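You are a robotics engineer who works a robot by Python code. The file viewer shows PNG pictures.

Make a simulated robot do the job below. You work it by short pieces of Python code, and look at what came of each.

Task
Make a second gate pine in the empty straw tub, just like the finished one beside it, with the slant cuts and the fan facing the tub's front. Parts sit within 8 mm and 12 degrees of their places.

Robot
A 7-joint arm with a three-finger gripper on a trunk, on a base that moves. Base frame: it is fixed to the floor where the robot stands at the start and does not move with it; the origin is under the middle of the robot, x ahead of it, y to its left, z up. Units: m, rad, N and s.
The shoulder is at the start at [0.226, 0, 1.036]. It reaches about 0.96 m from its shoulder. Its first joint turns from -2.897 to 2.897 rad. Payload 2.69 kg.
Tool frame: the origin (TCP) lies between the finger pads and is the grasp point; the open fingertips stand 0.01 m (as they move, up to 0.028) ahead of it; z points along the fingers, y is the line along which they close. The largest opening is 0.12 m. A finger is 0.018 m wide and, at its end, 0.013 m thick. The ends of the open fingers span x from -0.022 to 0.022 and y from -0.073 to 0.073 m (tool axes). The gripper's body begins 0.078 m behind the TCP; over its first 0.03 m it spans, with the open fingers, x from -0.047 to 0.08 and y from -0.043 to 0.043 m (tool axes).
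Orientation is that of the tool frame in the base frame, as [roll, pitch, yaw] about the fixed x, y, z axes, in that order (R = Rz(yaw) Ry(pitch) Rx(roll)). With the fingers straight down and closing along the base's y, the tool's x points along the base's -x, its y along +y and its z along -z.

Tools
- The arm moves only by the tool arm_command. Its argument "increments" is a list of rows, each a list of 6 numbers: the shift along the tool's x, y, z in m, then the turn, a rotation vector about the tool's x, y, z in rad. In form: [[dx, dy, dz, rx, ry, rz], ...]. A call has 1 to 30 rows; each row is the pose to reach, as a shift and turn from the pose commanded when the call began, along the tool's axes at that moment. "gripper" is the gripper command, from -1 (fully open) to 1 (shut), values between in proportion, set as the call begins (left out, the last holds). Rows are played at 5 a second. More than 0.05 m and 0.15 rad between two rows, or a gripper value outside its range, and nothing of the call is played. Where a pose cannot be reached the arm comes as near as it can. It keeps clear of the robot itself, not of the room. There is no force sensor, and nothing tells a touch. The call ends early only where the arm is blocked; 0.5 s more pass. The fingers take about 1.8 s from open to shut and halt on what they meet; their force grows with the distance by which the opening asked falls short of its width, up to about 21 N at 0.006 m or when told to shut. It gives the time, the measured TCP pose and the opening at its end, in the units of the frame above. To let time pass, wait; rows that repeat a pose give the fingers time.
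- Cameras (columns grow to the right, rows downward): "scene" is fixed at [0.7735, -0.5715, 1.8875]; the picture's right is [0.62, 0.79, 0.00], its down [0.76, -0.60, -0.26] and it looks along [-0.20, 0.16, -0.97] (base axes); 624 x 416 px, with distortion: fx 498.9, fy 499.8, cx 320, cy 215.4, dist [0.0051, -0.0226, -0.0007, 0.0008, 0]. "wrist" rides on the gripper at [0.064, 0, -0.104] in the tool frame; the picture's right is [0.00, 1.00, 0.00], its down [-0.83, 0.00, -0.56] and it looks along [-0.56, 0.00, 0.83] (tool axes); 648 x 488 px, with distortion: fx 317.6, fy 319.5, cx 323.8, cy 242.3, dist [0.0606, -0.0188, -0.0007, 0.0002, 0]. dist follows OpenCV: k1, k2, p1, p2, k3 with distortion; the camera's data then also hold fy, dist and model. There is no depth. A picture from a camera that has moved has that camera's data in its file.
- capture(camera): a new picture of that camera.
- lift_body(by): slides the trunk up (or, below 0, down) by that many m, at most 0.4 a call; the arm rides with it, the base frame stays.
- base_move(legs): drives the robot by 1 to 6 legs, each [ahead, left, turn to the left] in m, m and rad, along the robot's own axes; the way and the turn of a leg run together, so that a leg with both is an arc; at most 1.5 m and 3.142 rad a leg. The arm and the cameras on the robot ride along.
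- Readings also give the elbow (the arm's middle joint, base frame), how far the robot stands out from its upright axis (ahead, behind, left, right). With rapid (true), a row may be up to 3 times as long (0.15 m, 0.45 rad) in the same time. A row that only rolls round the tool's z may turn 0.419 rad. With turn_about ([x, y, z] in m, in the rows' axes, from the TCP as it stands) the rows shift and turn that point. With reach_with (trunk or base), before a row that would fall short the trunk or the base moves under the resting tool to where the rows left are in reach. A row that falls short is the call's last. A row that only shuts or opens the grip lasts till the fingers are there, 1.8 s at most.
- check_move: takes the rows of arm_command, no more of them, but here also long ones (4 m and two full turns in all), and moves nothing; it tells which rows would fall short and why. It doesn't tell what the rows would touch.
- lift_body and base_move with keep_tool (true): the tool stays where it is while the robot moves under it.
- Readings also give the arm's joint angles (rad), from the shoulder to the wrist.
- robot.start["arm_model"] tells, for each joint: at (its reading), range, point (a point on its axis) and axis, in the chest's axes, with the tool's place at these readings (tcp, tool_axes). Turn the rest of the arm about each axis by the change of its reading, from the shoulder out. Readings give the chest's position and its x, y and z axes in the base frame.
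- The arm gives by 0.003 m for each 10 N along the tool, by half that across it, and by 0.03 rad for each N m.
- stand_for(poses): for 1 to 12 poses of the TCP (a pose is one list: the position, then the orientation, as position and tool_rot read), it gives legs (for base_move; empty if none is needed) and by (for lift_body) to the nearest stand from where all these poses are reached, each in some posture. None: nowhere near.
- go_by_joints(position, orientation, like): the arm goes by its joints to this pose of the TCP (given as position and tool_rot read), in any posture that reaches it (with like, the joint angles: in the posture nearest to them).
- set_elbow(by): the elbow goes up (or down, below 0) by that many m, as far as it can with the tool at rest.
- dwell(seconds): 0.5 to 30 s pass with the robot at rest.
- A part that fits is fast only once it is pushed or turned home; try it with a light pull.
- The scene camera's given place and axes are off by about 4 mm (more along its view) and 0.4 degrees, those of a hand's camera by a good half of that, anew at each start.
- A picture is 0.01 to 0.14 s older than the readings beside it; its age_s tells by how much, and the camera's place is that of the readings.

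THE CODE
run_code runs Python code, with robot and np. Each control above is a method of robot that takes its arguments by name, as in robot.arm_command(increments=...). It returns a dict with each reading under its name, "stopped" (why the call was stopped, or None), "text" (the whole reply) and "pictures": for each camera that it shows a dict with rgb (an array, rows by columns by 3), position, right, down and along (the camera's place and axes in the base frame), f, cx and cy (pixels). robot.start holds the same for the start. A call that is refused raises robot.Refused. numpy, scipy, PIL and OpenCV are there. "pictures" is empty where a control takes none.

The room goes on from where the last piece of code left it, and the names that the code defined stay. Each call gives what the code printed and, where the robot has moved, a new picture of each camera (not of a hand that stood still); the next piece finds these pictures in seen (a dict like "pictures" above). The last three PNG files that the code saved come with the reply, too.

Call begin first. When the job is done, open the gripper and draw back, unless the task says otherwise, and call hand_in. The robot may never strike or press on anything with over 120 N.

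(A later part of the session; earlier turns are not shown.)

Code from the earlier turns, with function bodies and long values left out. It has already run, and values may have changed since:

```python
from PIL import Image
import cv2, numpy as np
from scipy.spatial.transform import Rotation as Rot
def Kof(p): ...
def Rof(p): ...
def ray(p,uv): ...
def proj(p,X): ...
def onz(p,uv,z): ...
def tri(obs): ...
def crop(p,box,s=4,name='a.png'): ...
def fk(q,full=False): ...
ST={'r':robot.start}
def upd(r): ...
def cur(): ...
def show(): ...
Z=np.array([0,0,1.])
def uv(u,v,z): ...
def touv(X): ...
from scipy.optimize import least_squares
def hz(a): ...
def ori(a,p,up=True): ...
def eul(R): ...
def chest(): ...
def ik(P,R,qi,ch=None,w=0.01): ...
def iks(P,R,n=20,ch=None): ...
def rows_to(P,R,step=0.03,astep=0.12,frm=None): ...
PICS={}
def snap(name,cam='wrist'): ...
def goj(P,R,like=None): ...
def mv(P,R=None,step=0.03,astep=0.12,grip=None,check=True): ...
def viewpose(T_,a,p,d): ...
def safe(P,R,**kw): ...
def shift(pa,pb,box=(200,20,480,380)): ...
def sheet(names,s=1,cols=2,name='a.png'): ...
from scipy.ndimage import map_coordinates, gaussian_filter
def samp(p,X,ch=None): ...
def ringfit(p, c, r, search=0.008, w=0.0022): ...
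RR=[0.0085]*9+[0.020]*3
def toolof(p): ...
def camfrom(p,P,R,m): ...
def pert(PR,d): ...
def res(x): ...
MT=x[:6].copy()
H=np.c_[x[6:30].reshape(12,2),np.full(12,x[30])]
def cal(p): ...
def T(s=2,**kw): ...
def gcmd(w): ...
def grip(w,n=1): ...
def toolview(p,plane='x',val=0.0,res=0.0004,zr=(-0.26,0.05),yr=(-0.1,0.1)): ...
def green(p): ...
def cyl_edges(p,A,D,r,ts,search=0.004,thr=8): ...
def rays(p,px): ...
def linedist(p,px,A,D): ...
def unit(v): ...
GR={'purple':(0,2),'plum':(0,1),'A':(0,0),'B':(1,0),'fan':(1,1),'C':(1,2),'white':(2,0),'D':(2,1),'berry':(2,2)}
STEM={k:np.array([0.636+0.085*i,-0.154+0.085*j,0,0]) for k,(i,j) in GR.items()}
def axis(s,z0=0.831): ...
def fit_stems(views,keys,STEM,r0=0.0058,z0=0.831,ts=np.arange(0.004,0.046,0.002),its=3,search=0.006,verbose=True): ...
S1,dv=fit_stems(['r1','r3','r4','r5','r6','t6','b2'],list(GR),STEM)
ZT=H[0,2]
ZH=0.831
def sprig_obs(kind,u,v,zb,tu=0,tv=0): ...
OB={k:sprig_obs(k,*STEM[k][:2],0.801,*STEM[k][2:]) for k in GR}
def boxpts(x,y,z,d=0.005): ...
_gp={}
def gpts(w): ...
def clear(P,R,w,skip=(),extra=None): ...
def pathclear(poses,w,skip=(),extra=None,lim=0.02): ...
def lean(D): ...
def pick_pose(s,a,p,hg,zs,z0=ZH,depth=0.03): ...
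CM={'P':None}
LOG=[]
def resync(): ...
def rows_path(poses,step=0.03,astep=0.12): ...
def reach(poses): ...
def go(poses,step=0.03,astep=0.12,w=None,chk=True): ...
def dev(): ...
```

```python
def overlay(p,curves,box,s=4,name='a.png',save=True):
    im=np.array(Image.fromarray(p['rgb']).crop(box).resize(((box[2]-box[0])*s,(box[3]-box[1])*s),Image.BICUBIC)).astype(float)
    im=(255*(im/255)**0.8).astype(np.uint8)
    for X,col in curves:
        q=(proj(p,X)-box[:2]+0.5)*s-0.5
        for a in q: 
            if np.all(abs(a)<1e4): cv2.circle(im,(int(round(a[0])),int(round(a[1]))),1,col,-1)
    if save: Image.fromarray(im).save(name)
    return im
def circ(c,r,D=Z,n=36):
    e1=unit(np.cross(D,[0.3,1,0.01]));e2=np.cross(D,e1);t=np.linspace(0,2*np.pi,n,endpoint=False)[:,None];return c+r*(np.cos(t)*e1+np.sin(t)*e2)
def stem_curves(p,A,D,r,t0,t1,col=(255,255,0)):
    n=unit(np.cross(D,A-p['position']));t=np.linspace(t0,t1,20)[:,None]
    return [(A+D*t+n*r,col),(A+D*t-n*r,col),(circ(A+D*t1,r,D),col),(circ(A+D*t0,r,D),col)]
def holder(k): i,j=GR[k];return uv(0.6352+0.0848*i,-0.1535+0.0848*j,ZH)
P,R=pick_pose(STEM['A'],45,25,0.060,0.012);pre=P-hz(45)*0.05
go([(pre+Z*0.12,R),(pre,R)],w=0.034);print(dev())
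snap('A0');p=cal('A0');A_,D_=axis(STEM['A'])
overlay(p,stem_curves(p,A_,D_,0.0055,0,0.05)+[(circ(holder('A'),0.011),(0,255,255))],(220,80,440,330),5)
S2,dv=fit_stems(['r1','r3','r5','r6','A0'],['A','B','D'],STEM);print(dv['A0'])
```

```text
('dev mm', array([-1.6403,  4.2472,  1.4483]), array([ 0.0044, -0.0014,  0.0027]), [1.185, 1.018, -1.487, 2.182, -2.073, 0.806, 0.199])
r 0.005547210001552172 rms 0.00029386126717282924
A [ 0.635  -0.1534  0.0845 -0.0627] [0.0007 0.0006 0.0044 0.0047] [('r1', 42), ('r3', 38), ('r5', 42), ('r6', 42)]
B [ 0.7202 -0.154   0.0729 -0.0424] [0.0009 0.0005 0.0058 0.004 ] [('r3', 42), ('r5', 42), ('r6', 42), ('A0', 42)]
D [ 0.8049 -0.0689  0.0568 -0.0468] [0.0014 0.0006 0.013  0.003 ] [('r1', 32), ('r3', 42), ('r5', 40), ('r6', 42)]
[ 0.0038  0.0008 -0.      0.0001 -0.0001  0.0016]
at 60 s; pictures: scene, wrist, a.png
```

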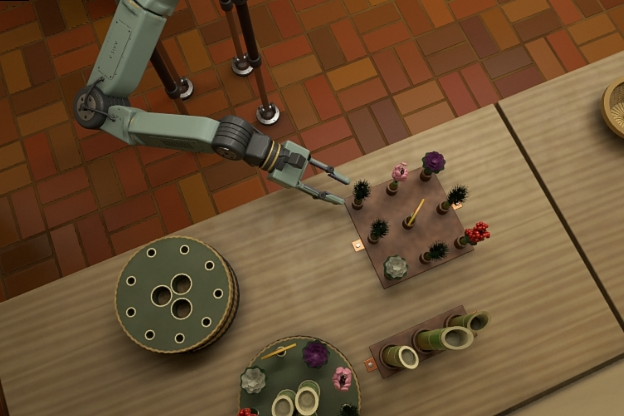

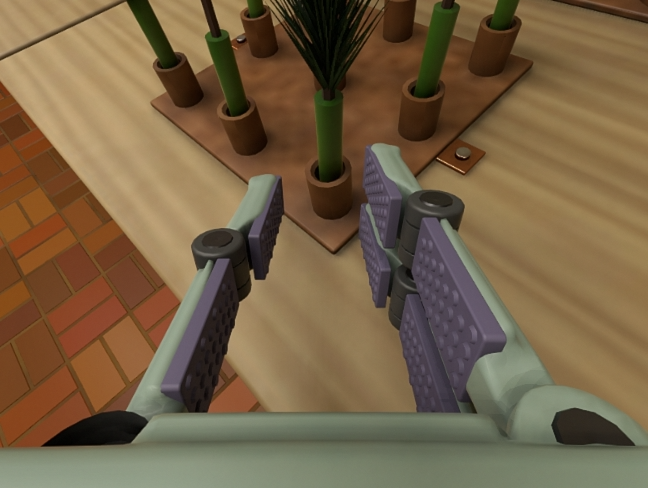

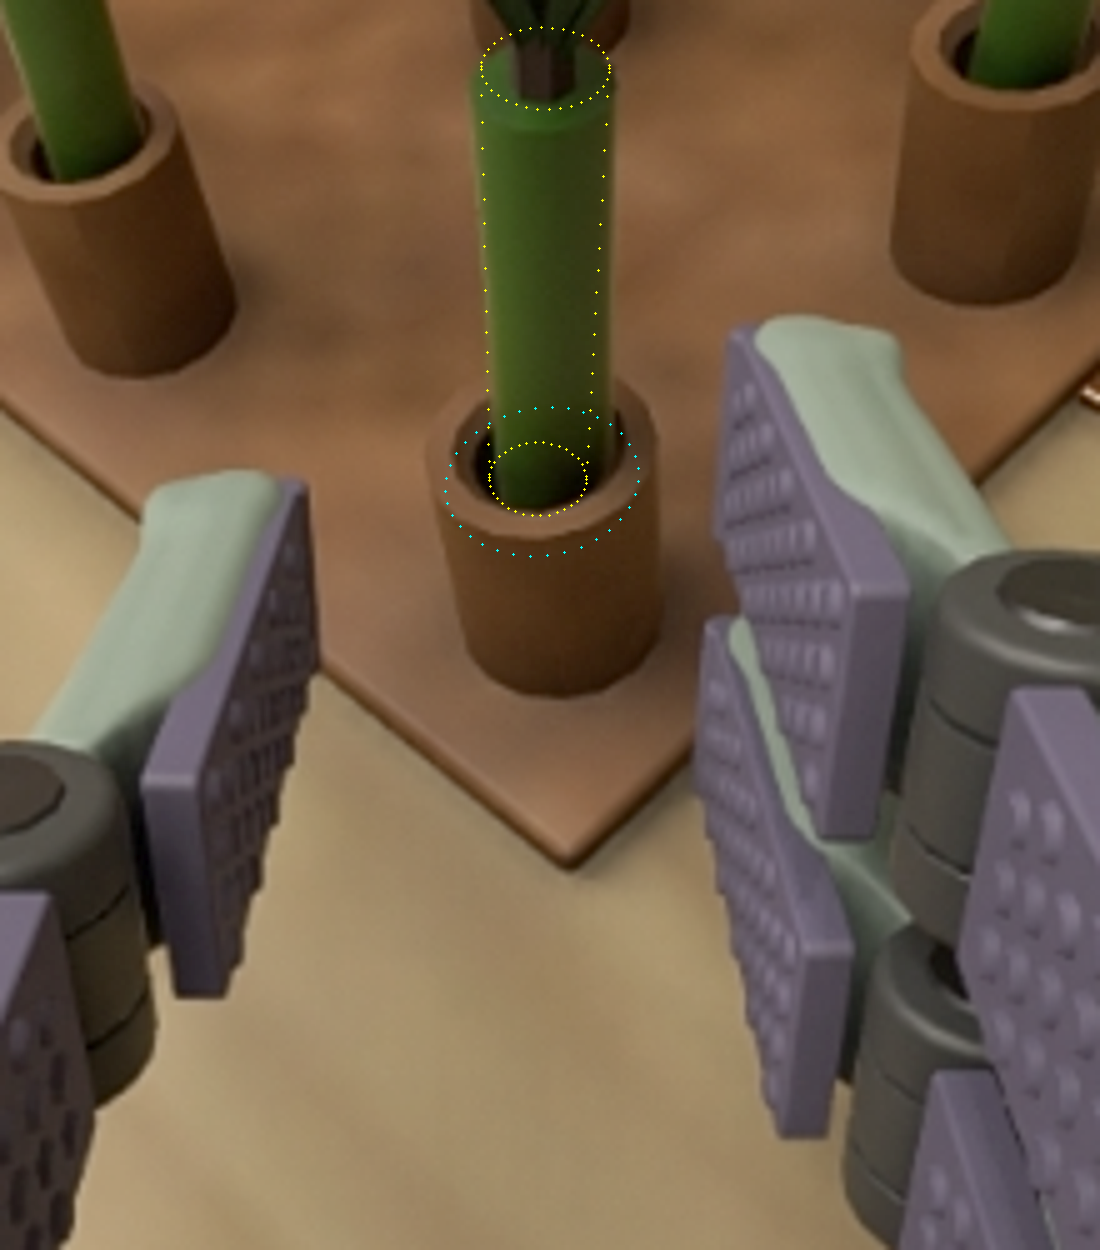

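```python
r=upd(robot.dwell(seconds=0.5));print(touv(cur()[0]-CM['P'])*1000);snap('A0b');print(shift(PICS['A0'],PICS['A0b'],(150,0,540,140)))
# radial profile of tub rings
p=cal('t4')
for j,rr in((0,np.arange(0.004,0.012,0.0005)),(2,np.arange(0.004,0.012,0.0005)),(9,np.arange(0.016,0.024,0.0005))):
    c=ringfit(p,H[j],RR[j])['c'];th=np.linspace(0,2*np.pi,72);D=np.stack([np.cos(th),np.sin(th),0*th],-1)
    print(j,dict(zip(np.round(rr*1000,1).tolist(),np.round(samp(p,c+D[:,None]*rr[None,:,None]).mean(0)).tolist())))
ims=[]
for n in ['A0','r1','r3','r5','r6','r4']:
    p=cal(n);row=[]
    for k in ['A','B','plum']:
        c=holder(k);q=proj(p,c)[0].astype(int);box=(q[0]-30,q[1]-50,q[0]+30,q[1]+40);A_,D_=axis(STEM[k])
        row.append(overlay(p,[(circ(c+Z*0.003,0.0125),(0,255,255)),(circ(c-Z*0.030,0.0125),(0,255,255))]+stem_curves(p,A_,D_,0.006,0.003,0.048)[:3],box,5,save=False))
    ims.append(np.vstack(row))
Image.fromarray(np.hstack(ims)).save('a.png')
```

```text
[-1.6662  4.3438  1.5483]
((0.3310569055961423, -1.0731491806311055), 0.9151671849356757)
0 {4.0: 10.0, 4.5: 11.0, 5.0: 11.0, 5.5: 11.0, 6.0: 16.0, 6.5: 43.0, 7.0: 105.0, 7.5: 178.0, 8.0: 213.0, 8.5: 213.0, 9.0: 185.0, 9.5: 130.0, 10.0: 92.0, 10.5: 82.0, 11.0: 82.0, 11.5: 82.0}
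2 {4.0: 19.0, 4.5: 18.0, 5.0: 18.0, 5.5: 17.0, 6.0: 20.0, 6.5: 50.0, 7.0: 119.0, 7.5: 198.0, 8.0: 232.0, 8.5: 229.0, 9.0: 197.0, 9.5: 141.0, 10.0: 102.0, 10.5: 94.0, 11.0: 94.0, 11.5: 94.0}
9 {16.0: 32.0, 16.5: 31.0, 17.0: 30.0, 17.5: 33.0, 18.0: 58.0, 18.5: 114.0, 19.0: 174.0, 19.5: 199.0, 20.0: 196.0, 20.5: 166.0, 21.0: 114.0, 21.5: 83.0, 22.0: 76.0, 22.5: 77.0, 23.0: 77.0, 23.5: 76.0}
at 60 s; pictures: scene, wrist, a.png
```

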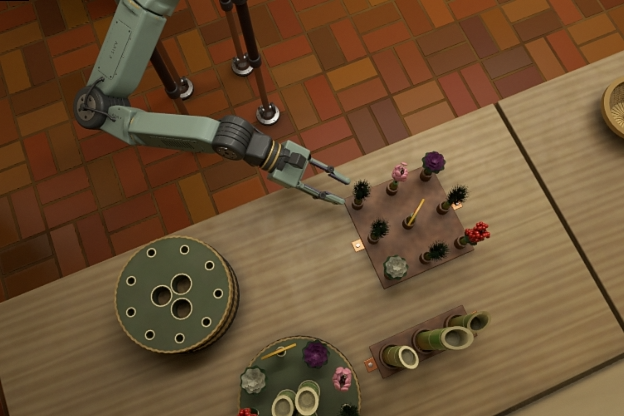

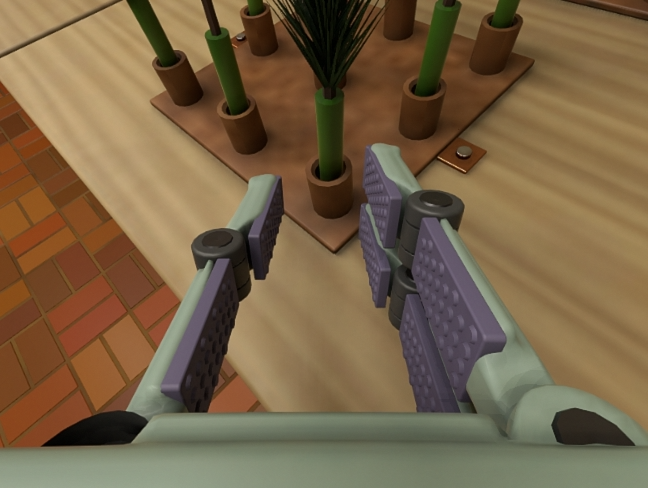

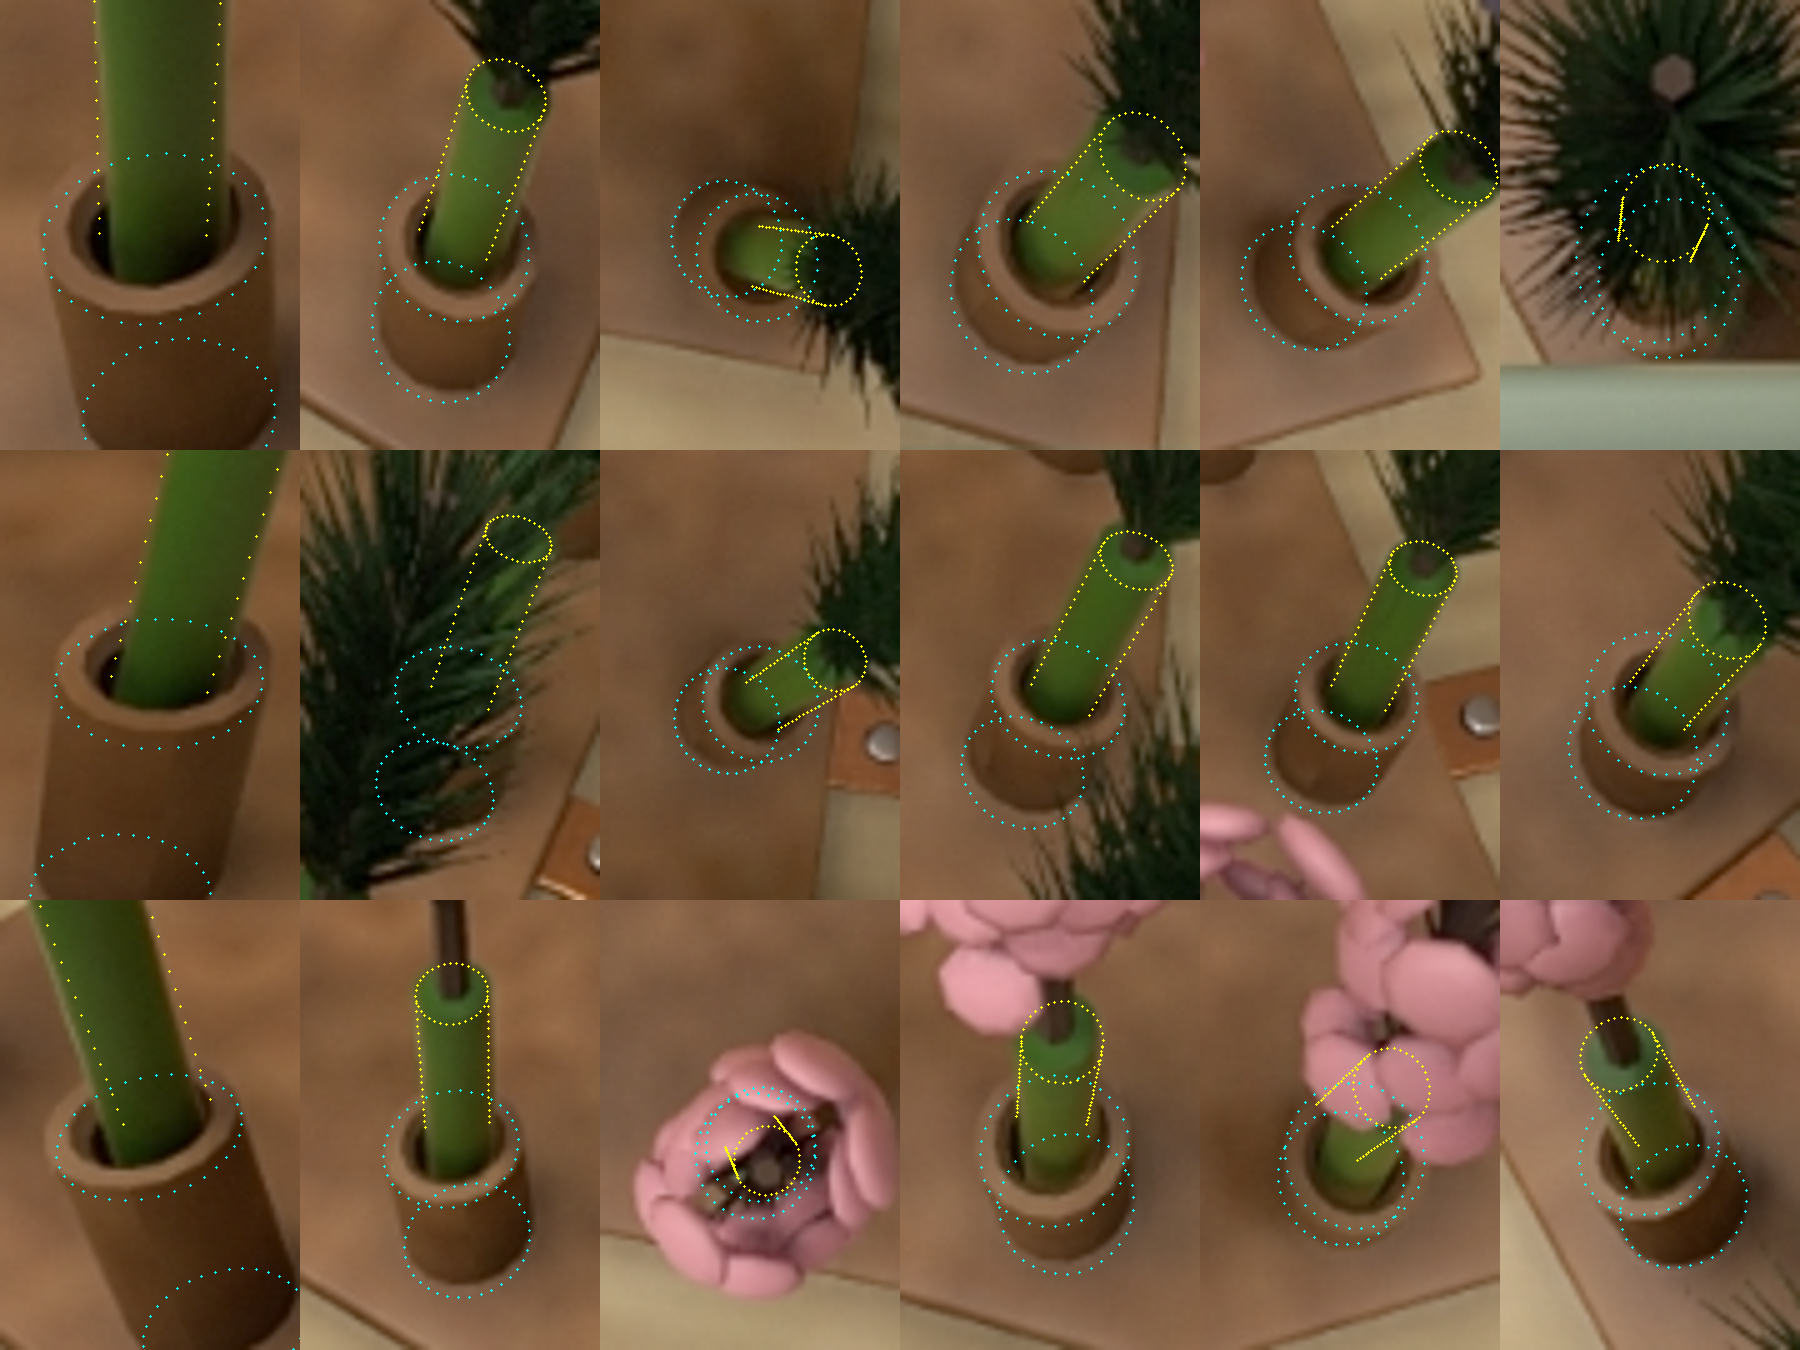

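```python
def ssnap(name,cam='wrist'):
    upd(robot.dwell(seconds=0.5));snap(name,cam);return cal(name) if cam=='wrist' else PICS[name]
def learn(g=0.5,gr=0.4,pic=None):
    P,R=toolof(PICS[pic]) if pic else cur()
    CM['P']=CM['P']+g*(P-CM['P']);CM['R']=Rot.from_rotvec(gr*Rot.from_matrix(R@CM['R'].T).as_rotvec()).as_matrix()@CM['R']
def holder(k): i,j=GR[k];return uv(0.636+0.0848*i,-0.1537+0.0848*j,0.8355)
OB['holders']=[(0.636+0.0848*i,-0.1537+0.0848*j,0.012,0.79,0.8355) for i in range(3) for j in range(3)]
def tcam():
    d=dict(PICS['A0b']);return camfrom(d,np.zeros(3),np.eye(3),MT)
def intool(p):  # picture with its camera given in the tool frame
    if isinstance(p,str):p=PICS[p]
    green(p);return camfrom(p,np.zeros(3),np.eye(3),MT)
def lateral(name,A,D,r,ts,search=0.005):
    """A,D guess in tool frame. returns y offset at t=0, slope, and the width ratio"""
    q=intool(name);e=cyl_edges(q,A,D,r,ts,search=search)
    if len(e)<8: return None
    d=linedist(q,[a[2] for a in e],A,D).reshape(-1,2);t=np.array([a[1] for a in e])[::2]
    n=unit(np.cross(D,A-q['position']));c=d.mean(1)*np.sign(n[1]);k=np.polyfit(t,c,1)
    return k[1],k[0],np.median(d[:,1]-d[:,0])/2,len(t),np.std(c-np.polyval(k,t))
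learn(1,0.7,'A0b')
STEM['A']=np.array([0.6355,-0.1535,0.0845,-0.067])
P,R=pick_pose(STEM['A'],45,25,0.0645,0.012);pre=P-hz(45)*0.03
go((pre,R));print(dev());p=ssnap('A1');learn(pic='A1')
Pt,Rt=toolof(PICS['A1']);A_,D_=axis(STEM['A']);At=Rt.T@(A_+D_*0.0345-Pt);Dt=Rt.T@D_;print(At,Dt,lateral('A1',At,Dt,0.0057,np.arange(-0.025,0.008,0.002)))
overlay(p,stem_curves(p,A_,D_,0.006,0.004,0.048)+[(circ(holder('A'),0.012),(0,255,255))],(220,80,440,330),5)
```

```text
('dev mm', array([ 0.0493, -1.5403,  0.6229]), array([-0.0001,  0.0056,  0.0019]), [1.117, 1.038, -1.454, 2.131, -2.073, 0.815, 0.213])
[ 0.013  -0.0004  0.0396] [ 0.9059 -0.0035 -0.4234] None
at 62 s; pictures: scene, wrist, a.png
```

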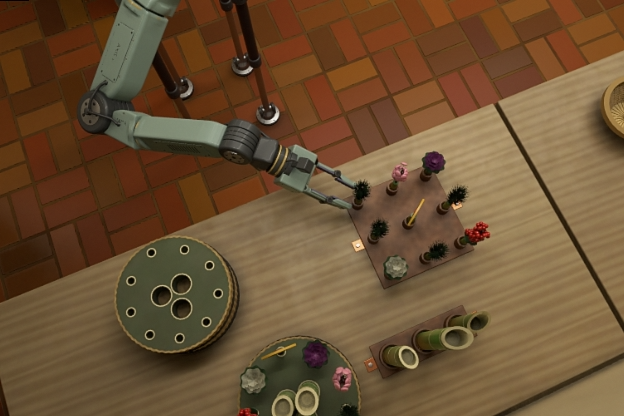

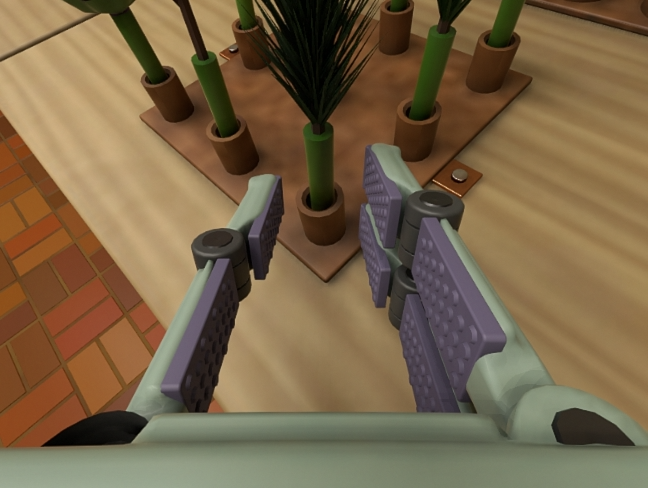

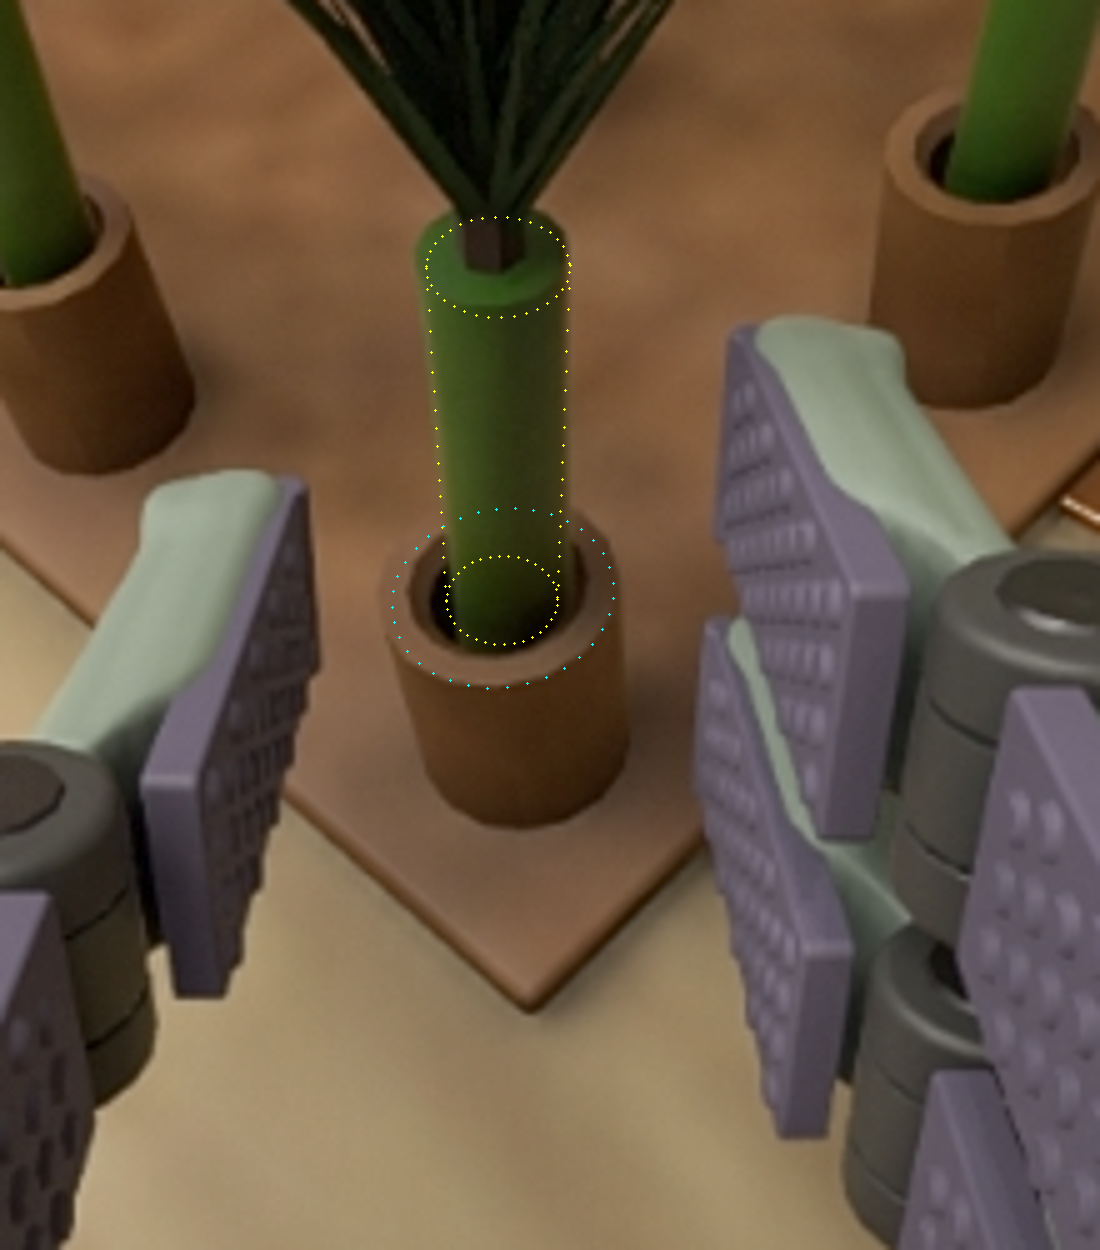

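```python
im=PICS['A1']['rgb'].astype(int)
for y in (150,175): print(im[y,300:342].T)
a=overlay(PICS['t7'],[],(280,360,350,420),12,save=False);b=overlay(PICS['t7'],[],(255,175,395,295),6,save=False)
Image.fromarray(np.hstack([a,b])).save('a.png')
```

```text
[[ 93  92  94  91  87  86  72  59  52  47  47  44  42  40  39  38  37  36  33  34  31  28  28  28  28  28  30  31  31  34  37  39  52  76 100 102 102 102 101
  100  99  99]
 [ 61  59  61  60  65  78  76  70  66  62  60  57  56  53  52  50  48  45  42  41  37  33  32  32  31  31  32  33  33  34  36  36  42  56  70  66  65  65  64
   63  60  61]
 [ 40  38  39  37  37  41  33  25  21  19  19  17  17  15  14  13  13  12  11  12  11   9   8   9  10  10  11  12  12  12  12  11  16  30  43  39  38  38  37
   37  35  36]]
[[100 101 101 103 104 105 105 100  92  72  60  53  50  47  45  43  41  37  35  33  32  32  31  31  31  32  33  34  34  37  40  44  52  73  95  98  99  99  98
   98  97  96]
 [ 65  66  65  68  68  69  71  75  80  73  67  64  62  59  56  53  50  45  42  39  37  37  35  34  34  34  34  35  34  37  37  39  42  56  69  68  67  66  66
   66  65  64]
 [ 37  39  37  39  40  41  41  40  39  28  21  20  20  19  17  16  15  12  11  10  10  10   9  10  10  11  11  12  10  13  13  13  15  28  42  41  41  41  41
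   41  40  40]]
at 62 s; pictures: a.png
```

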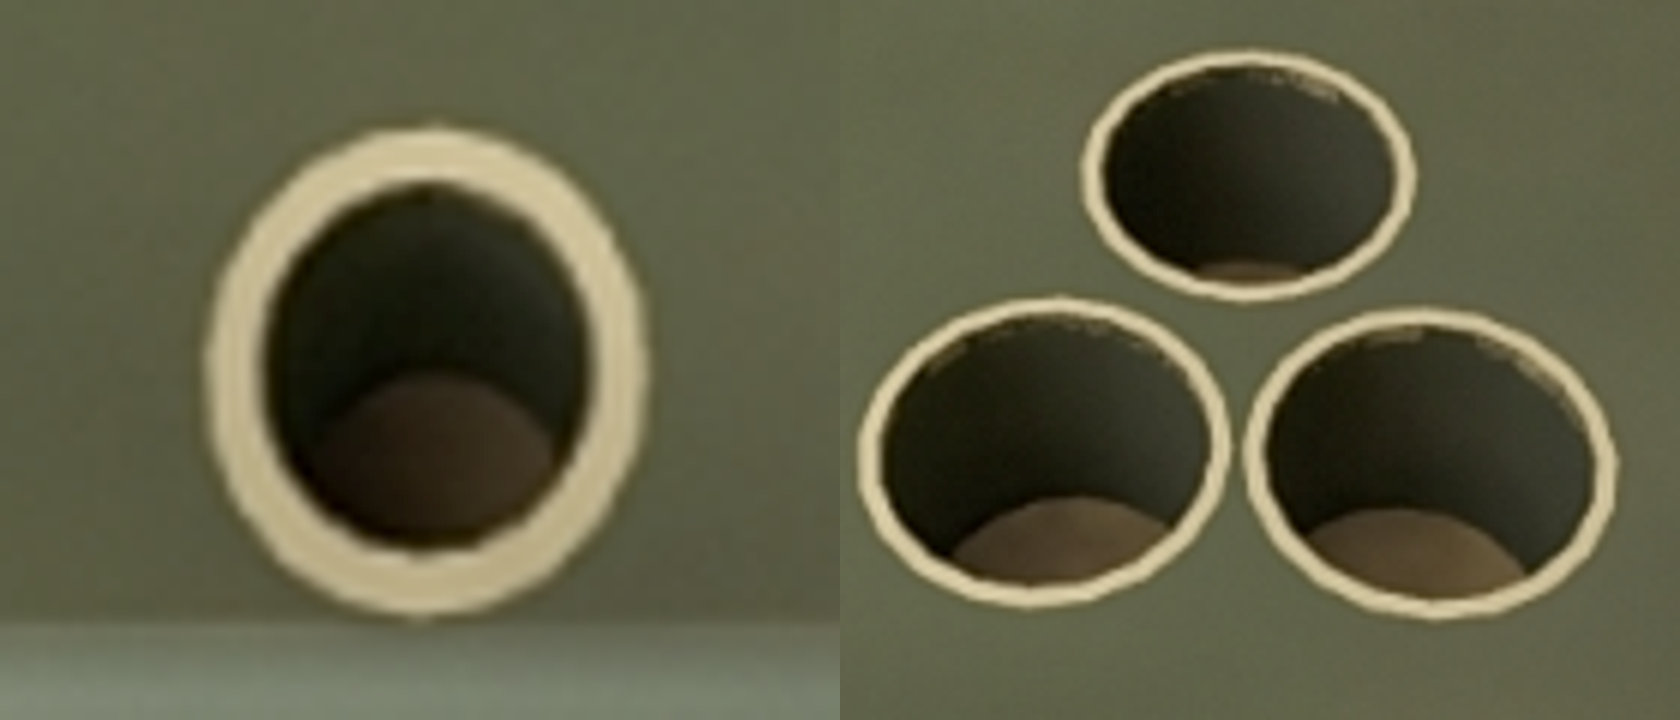

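```python
p=cal('t7')
for j,px,r_ in((0,(280+428/12-.5,360+370/12-.5),0.0072),(10,(255+235/6-.5,175+497/6-.5),0.0187)):
    c=ringfit(p,H[j],RR[j])['c'];ds=np.arange(0.01,0.08,0.0005);print(j,ds[np.argmin([abs(proj(p,circ(c-Z*d,r_))[:,1].min()-px[1]) for d in ds])])
def green(p):
    if 'G2' not in p:
        im=p['rgb'].astype(float);p['G2']=100*((im[...,1]-im[...,0])/(im[...,1]+im[...,0]+20)+0.075)
    return p['G2']
print(lateral('A1',At,Dt,0.0062,np.arange(-0.025,0.008,0.002)))
go((P,R),step=0.01);print(dev());p=ssnap('A2');learn(pic='A2')
Pt,Rt=toolof(PICS['A2']);At=Rt.T@(A_+D_*0.0345-Pt);Dt=Rt.T@D_;print(At,Dt,lateral('A2',At,Dt,0.0062,np.arange(-0.025,0.008,0.002)))
overlay(p,stem_curves(p,A_,D_,0.0063,0.004,0.048)+[(circ(holder('A'),0.013),(0,255,255))],(220,100,440,350),5)
```

```text
0 0.03850000000000003
10 0.04000000000000003
(np.float64(-0.0003176367512017127), np.float64(-0.03463677623407132), np.float64(0.005859429835617986), 13, np.float64(6.534921866289046e-05))
('dev mm', array([-2.1278, -2.2272, -0.4771]), array([0.0005, 0.0037, 0.0019]), [1.025, 1.045, -1.426, 2.065, -2.103, 0.808, 0.239])
[ 0.002  -0.0004  0.0141] [ 0.9056 -0.0029 -0.4242] (np.float64(-0.0004972386506652369), np.float64(-0.013735293287800758), np.float64(0.005770840808826295), 7, np.float64(4.8920833616145106e-05))
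at 63 s; pictures: scene, wrist, a.png
```

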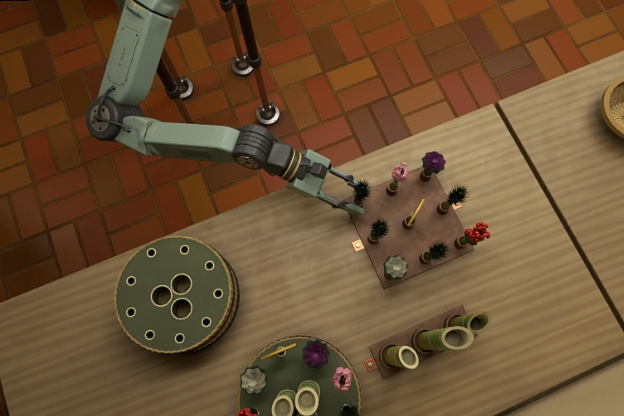

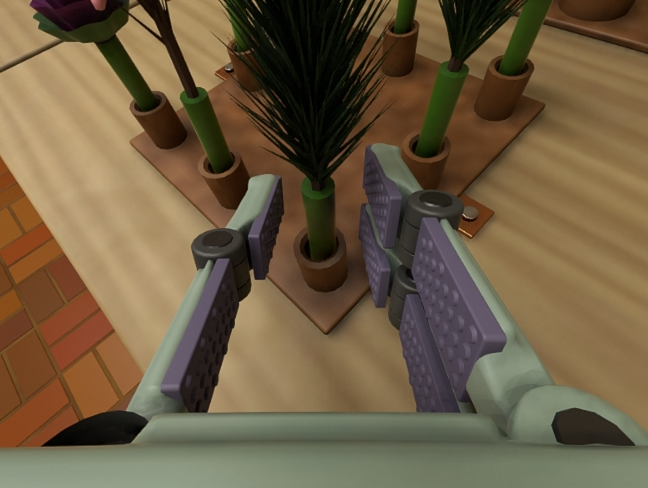

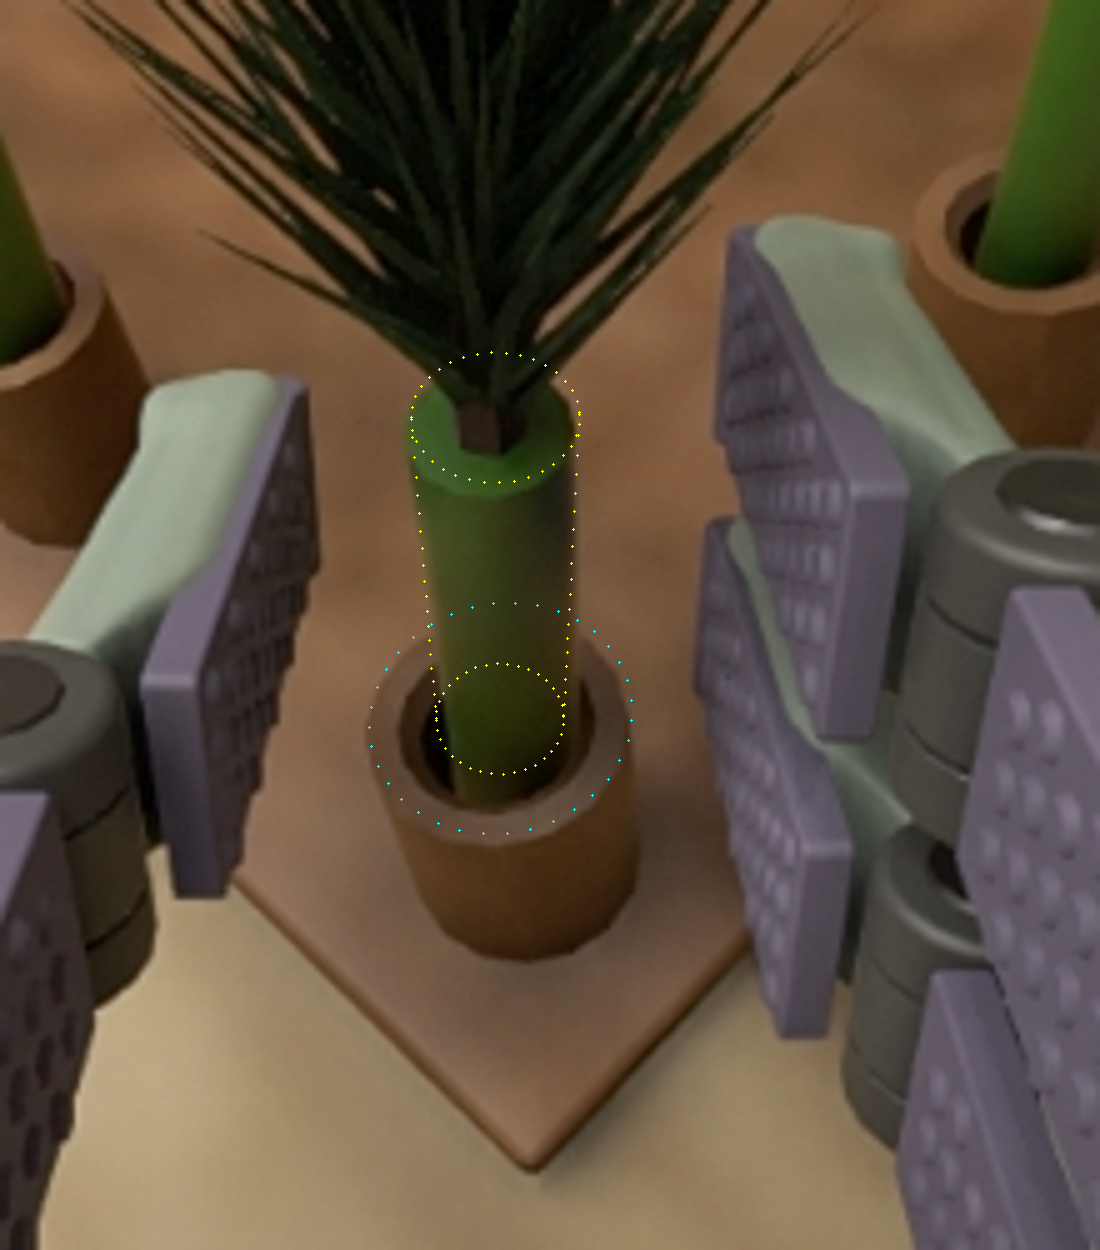

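```python
r=grip(0.0);print(r['opening']);p=ssnap('A3');print(ST['r']['opening'])
go((CM['P']+D_*0.05,CM['R']),step=0.012);print(dev(),ST['r']['opening']);p=ssnap('A4')
box=(260,130,390,330)
Image.fromarray(np.hstack([overlay(PICS[n],[],box,5,save=False) for n in('A2','A3','A4')])).save('a.png')
```

```text
0.0136
0.0136
('dev mm', array([0.3228, 0.2422, 0.8851]), array([-0.0044, -0.0019,  0.0024]), [0.988, 1.126, -1.33, 2.068, -2.033, 0.862, 0.276]) 0.0136
at 67 s; pictures: scene, wrist, a.png
```

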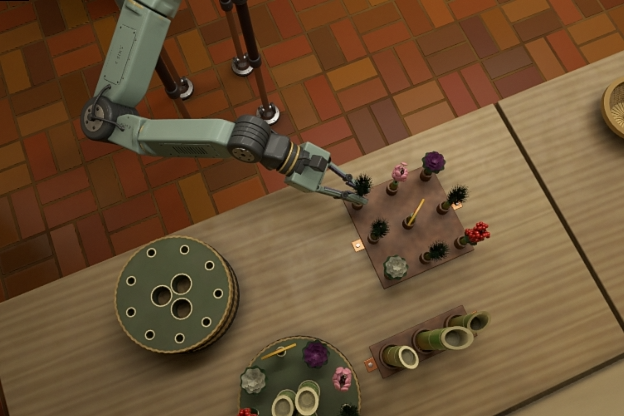

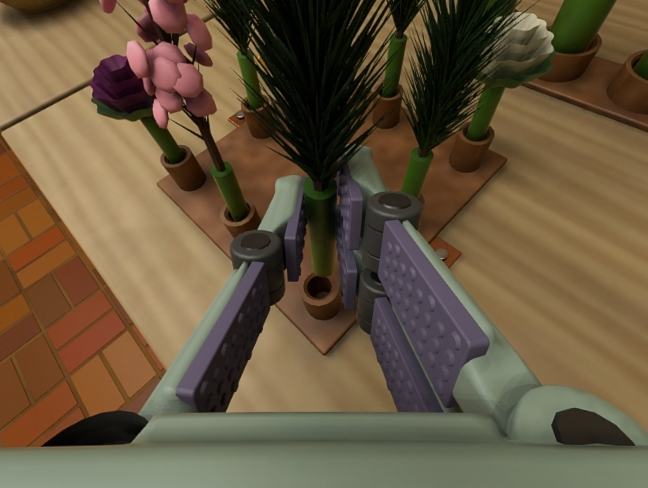

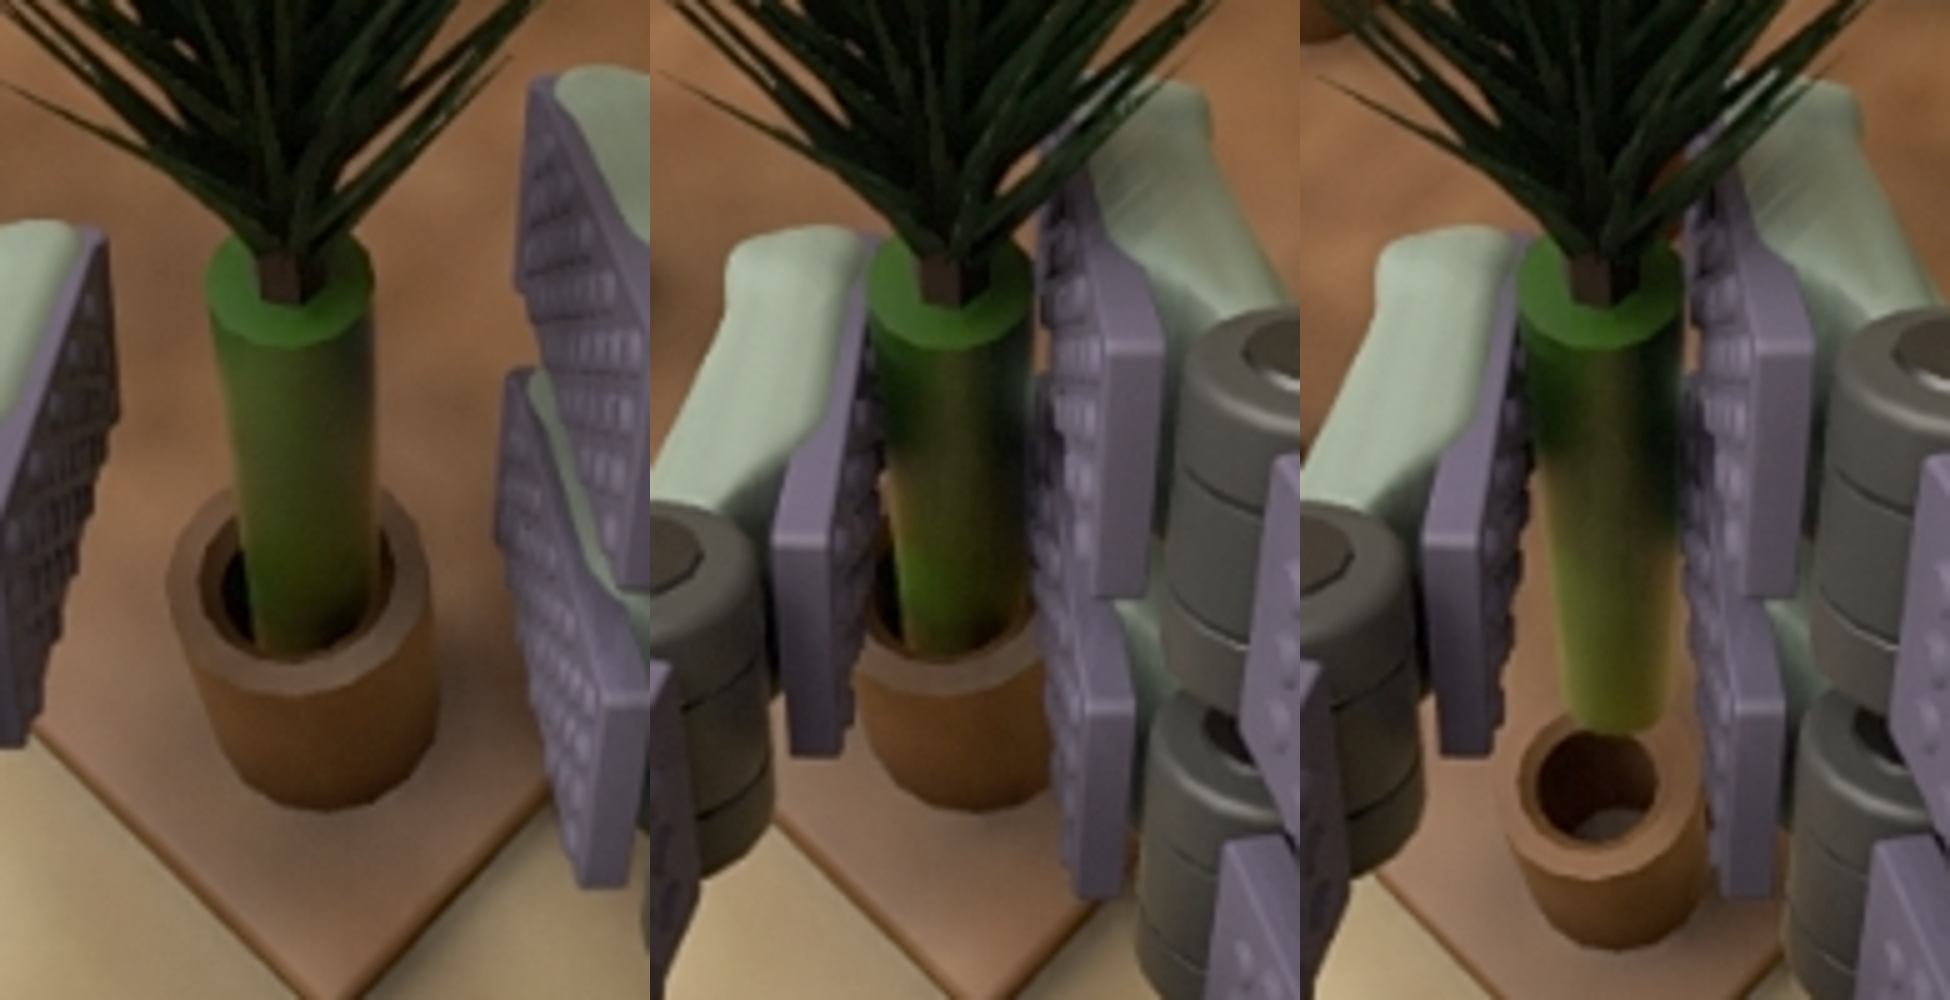

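```python
go([(CM['P']+Z*0.12,ori(40,25)),(uv(0.66,-0.28,1.2),ori(20,15))],step=0.04);learn()
Rr=ori(20,12)@Rot.from_rotvec([0,0,np.pi/2]).as_matrix()
go((uv(0.75,-0.33,1.42),Rr),step=0.04,astep=0.14);learn();ssnap('As','scene');snap('A5');print(ST['r']['opening'])
Image.fromarray(toolview(PICS['As'],'y',0,0.0002,(-0.10,0.07),(-0.08,0.14))).save('a.png')
overlay(PICS['A5'],[],(260,130,390,330),5,'b.png');
```

```text
0.0131
at 72 s; pictures: scene, wrist, a.png, b.png
```

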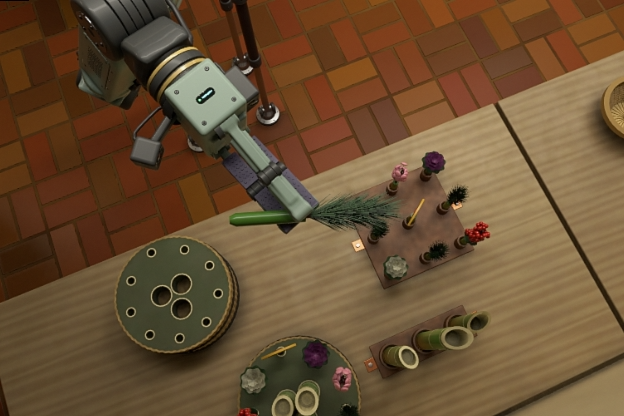

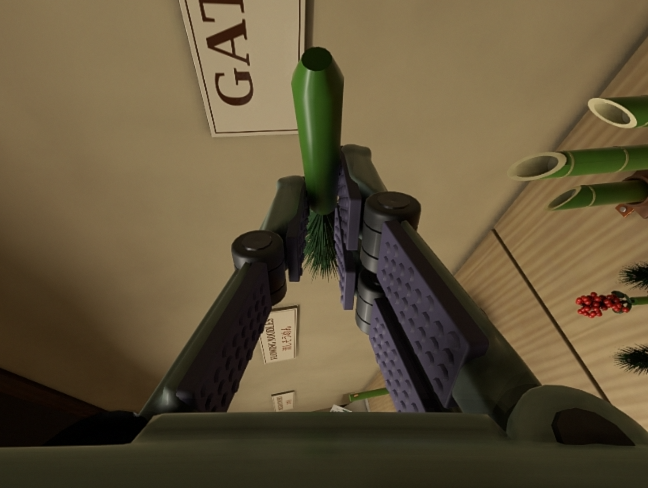

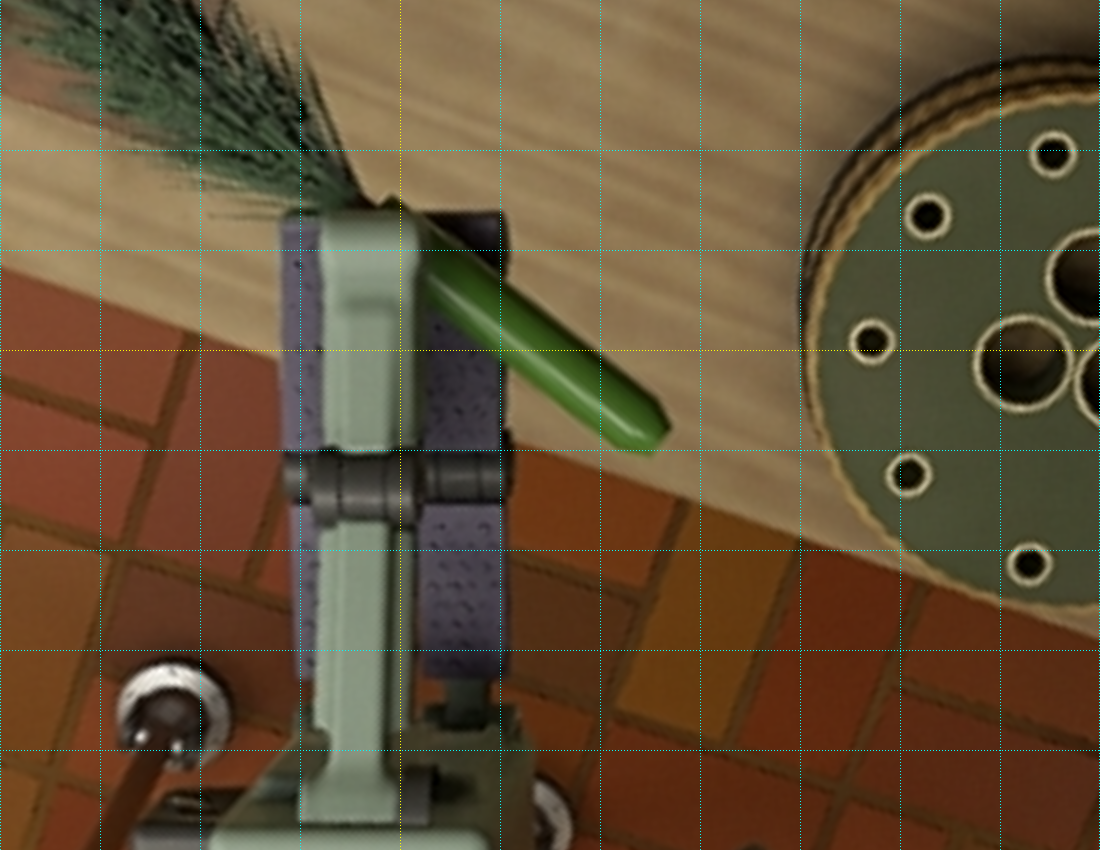

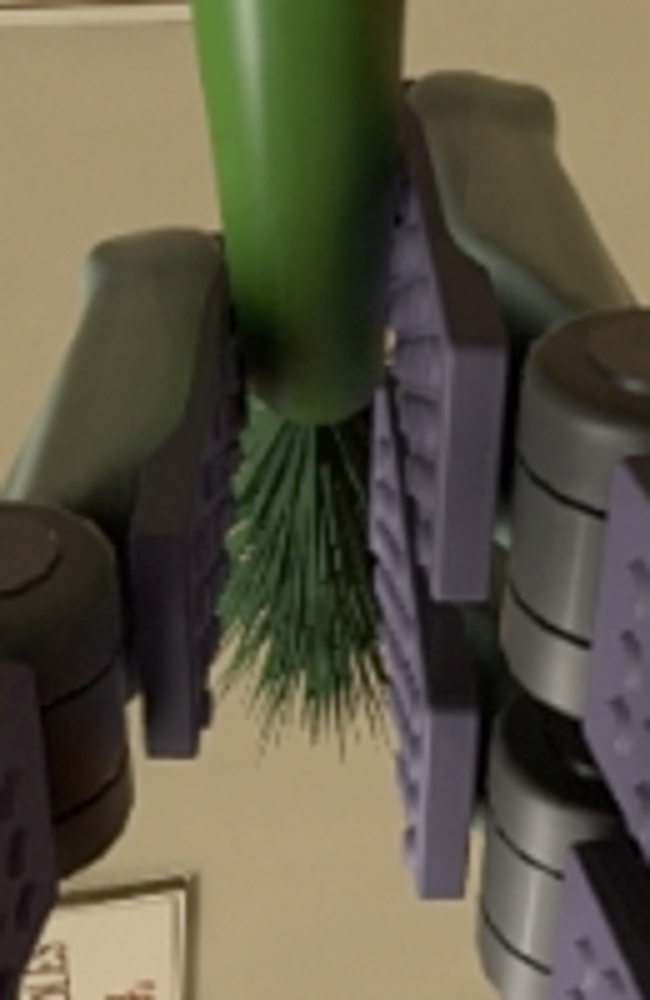

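```python
go((uv(0.68,-0.33,1.15),Rr),step=0.025);snap('A6');print(ST['r']['opening'])
go((uv(0.68,-0.33,1.0),ori(20,38)),step=0.02,astep=0.08);ssnap('A7');print(ST['r']['opening'],dev())
box=(230,20,420,330)
Image.fromarray(np.hstack([overlay(PICS[n],[],box,3,save=False) for n in('A5','A6','A7')])).save('a.png')
```

```text
0.0131
0.0131 ('dev mm', array([-2.4678,  0.6354, -1.4   ]), array([-0.0011,  0.0015,  0.0035]), [1.031, 1.356, -1.122, 1.969, -2.042, 1.262, 0.49])
at 80 s; pictures: scene, wrist, a.png
```

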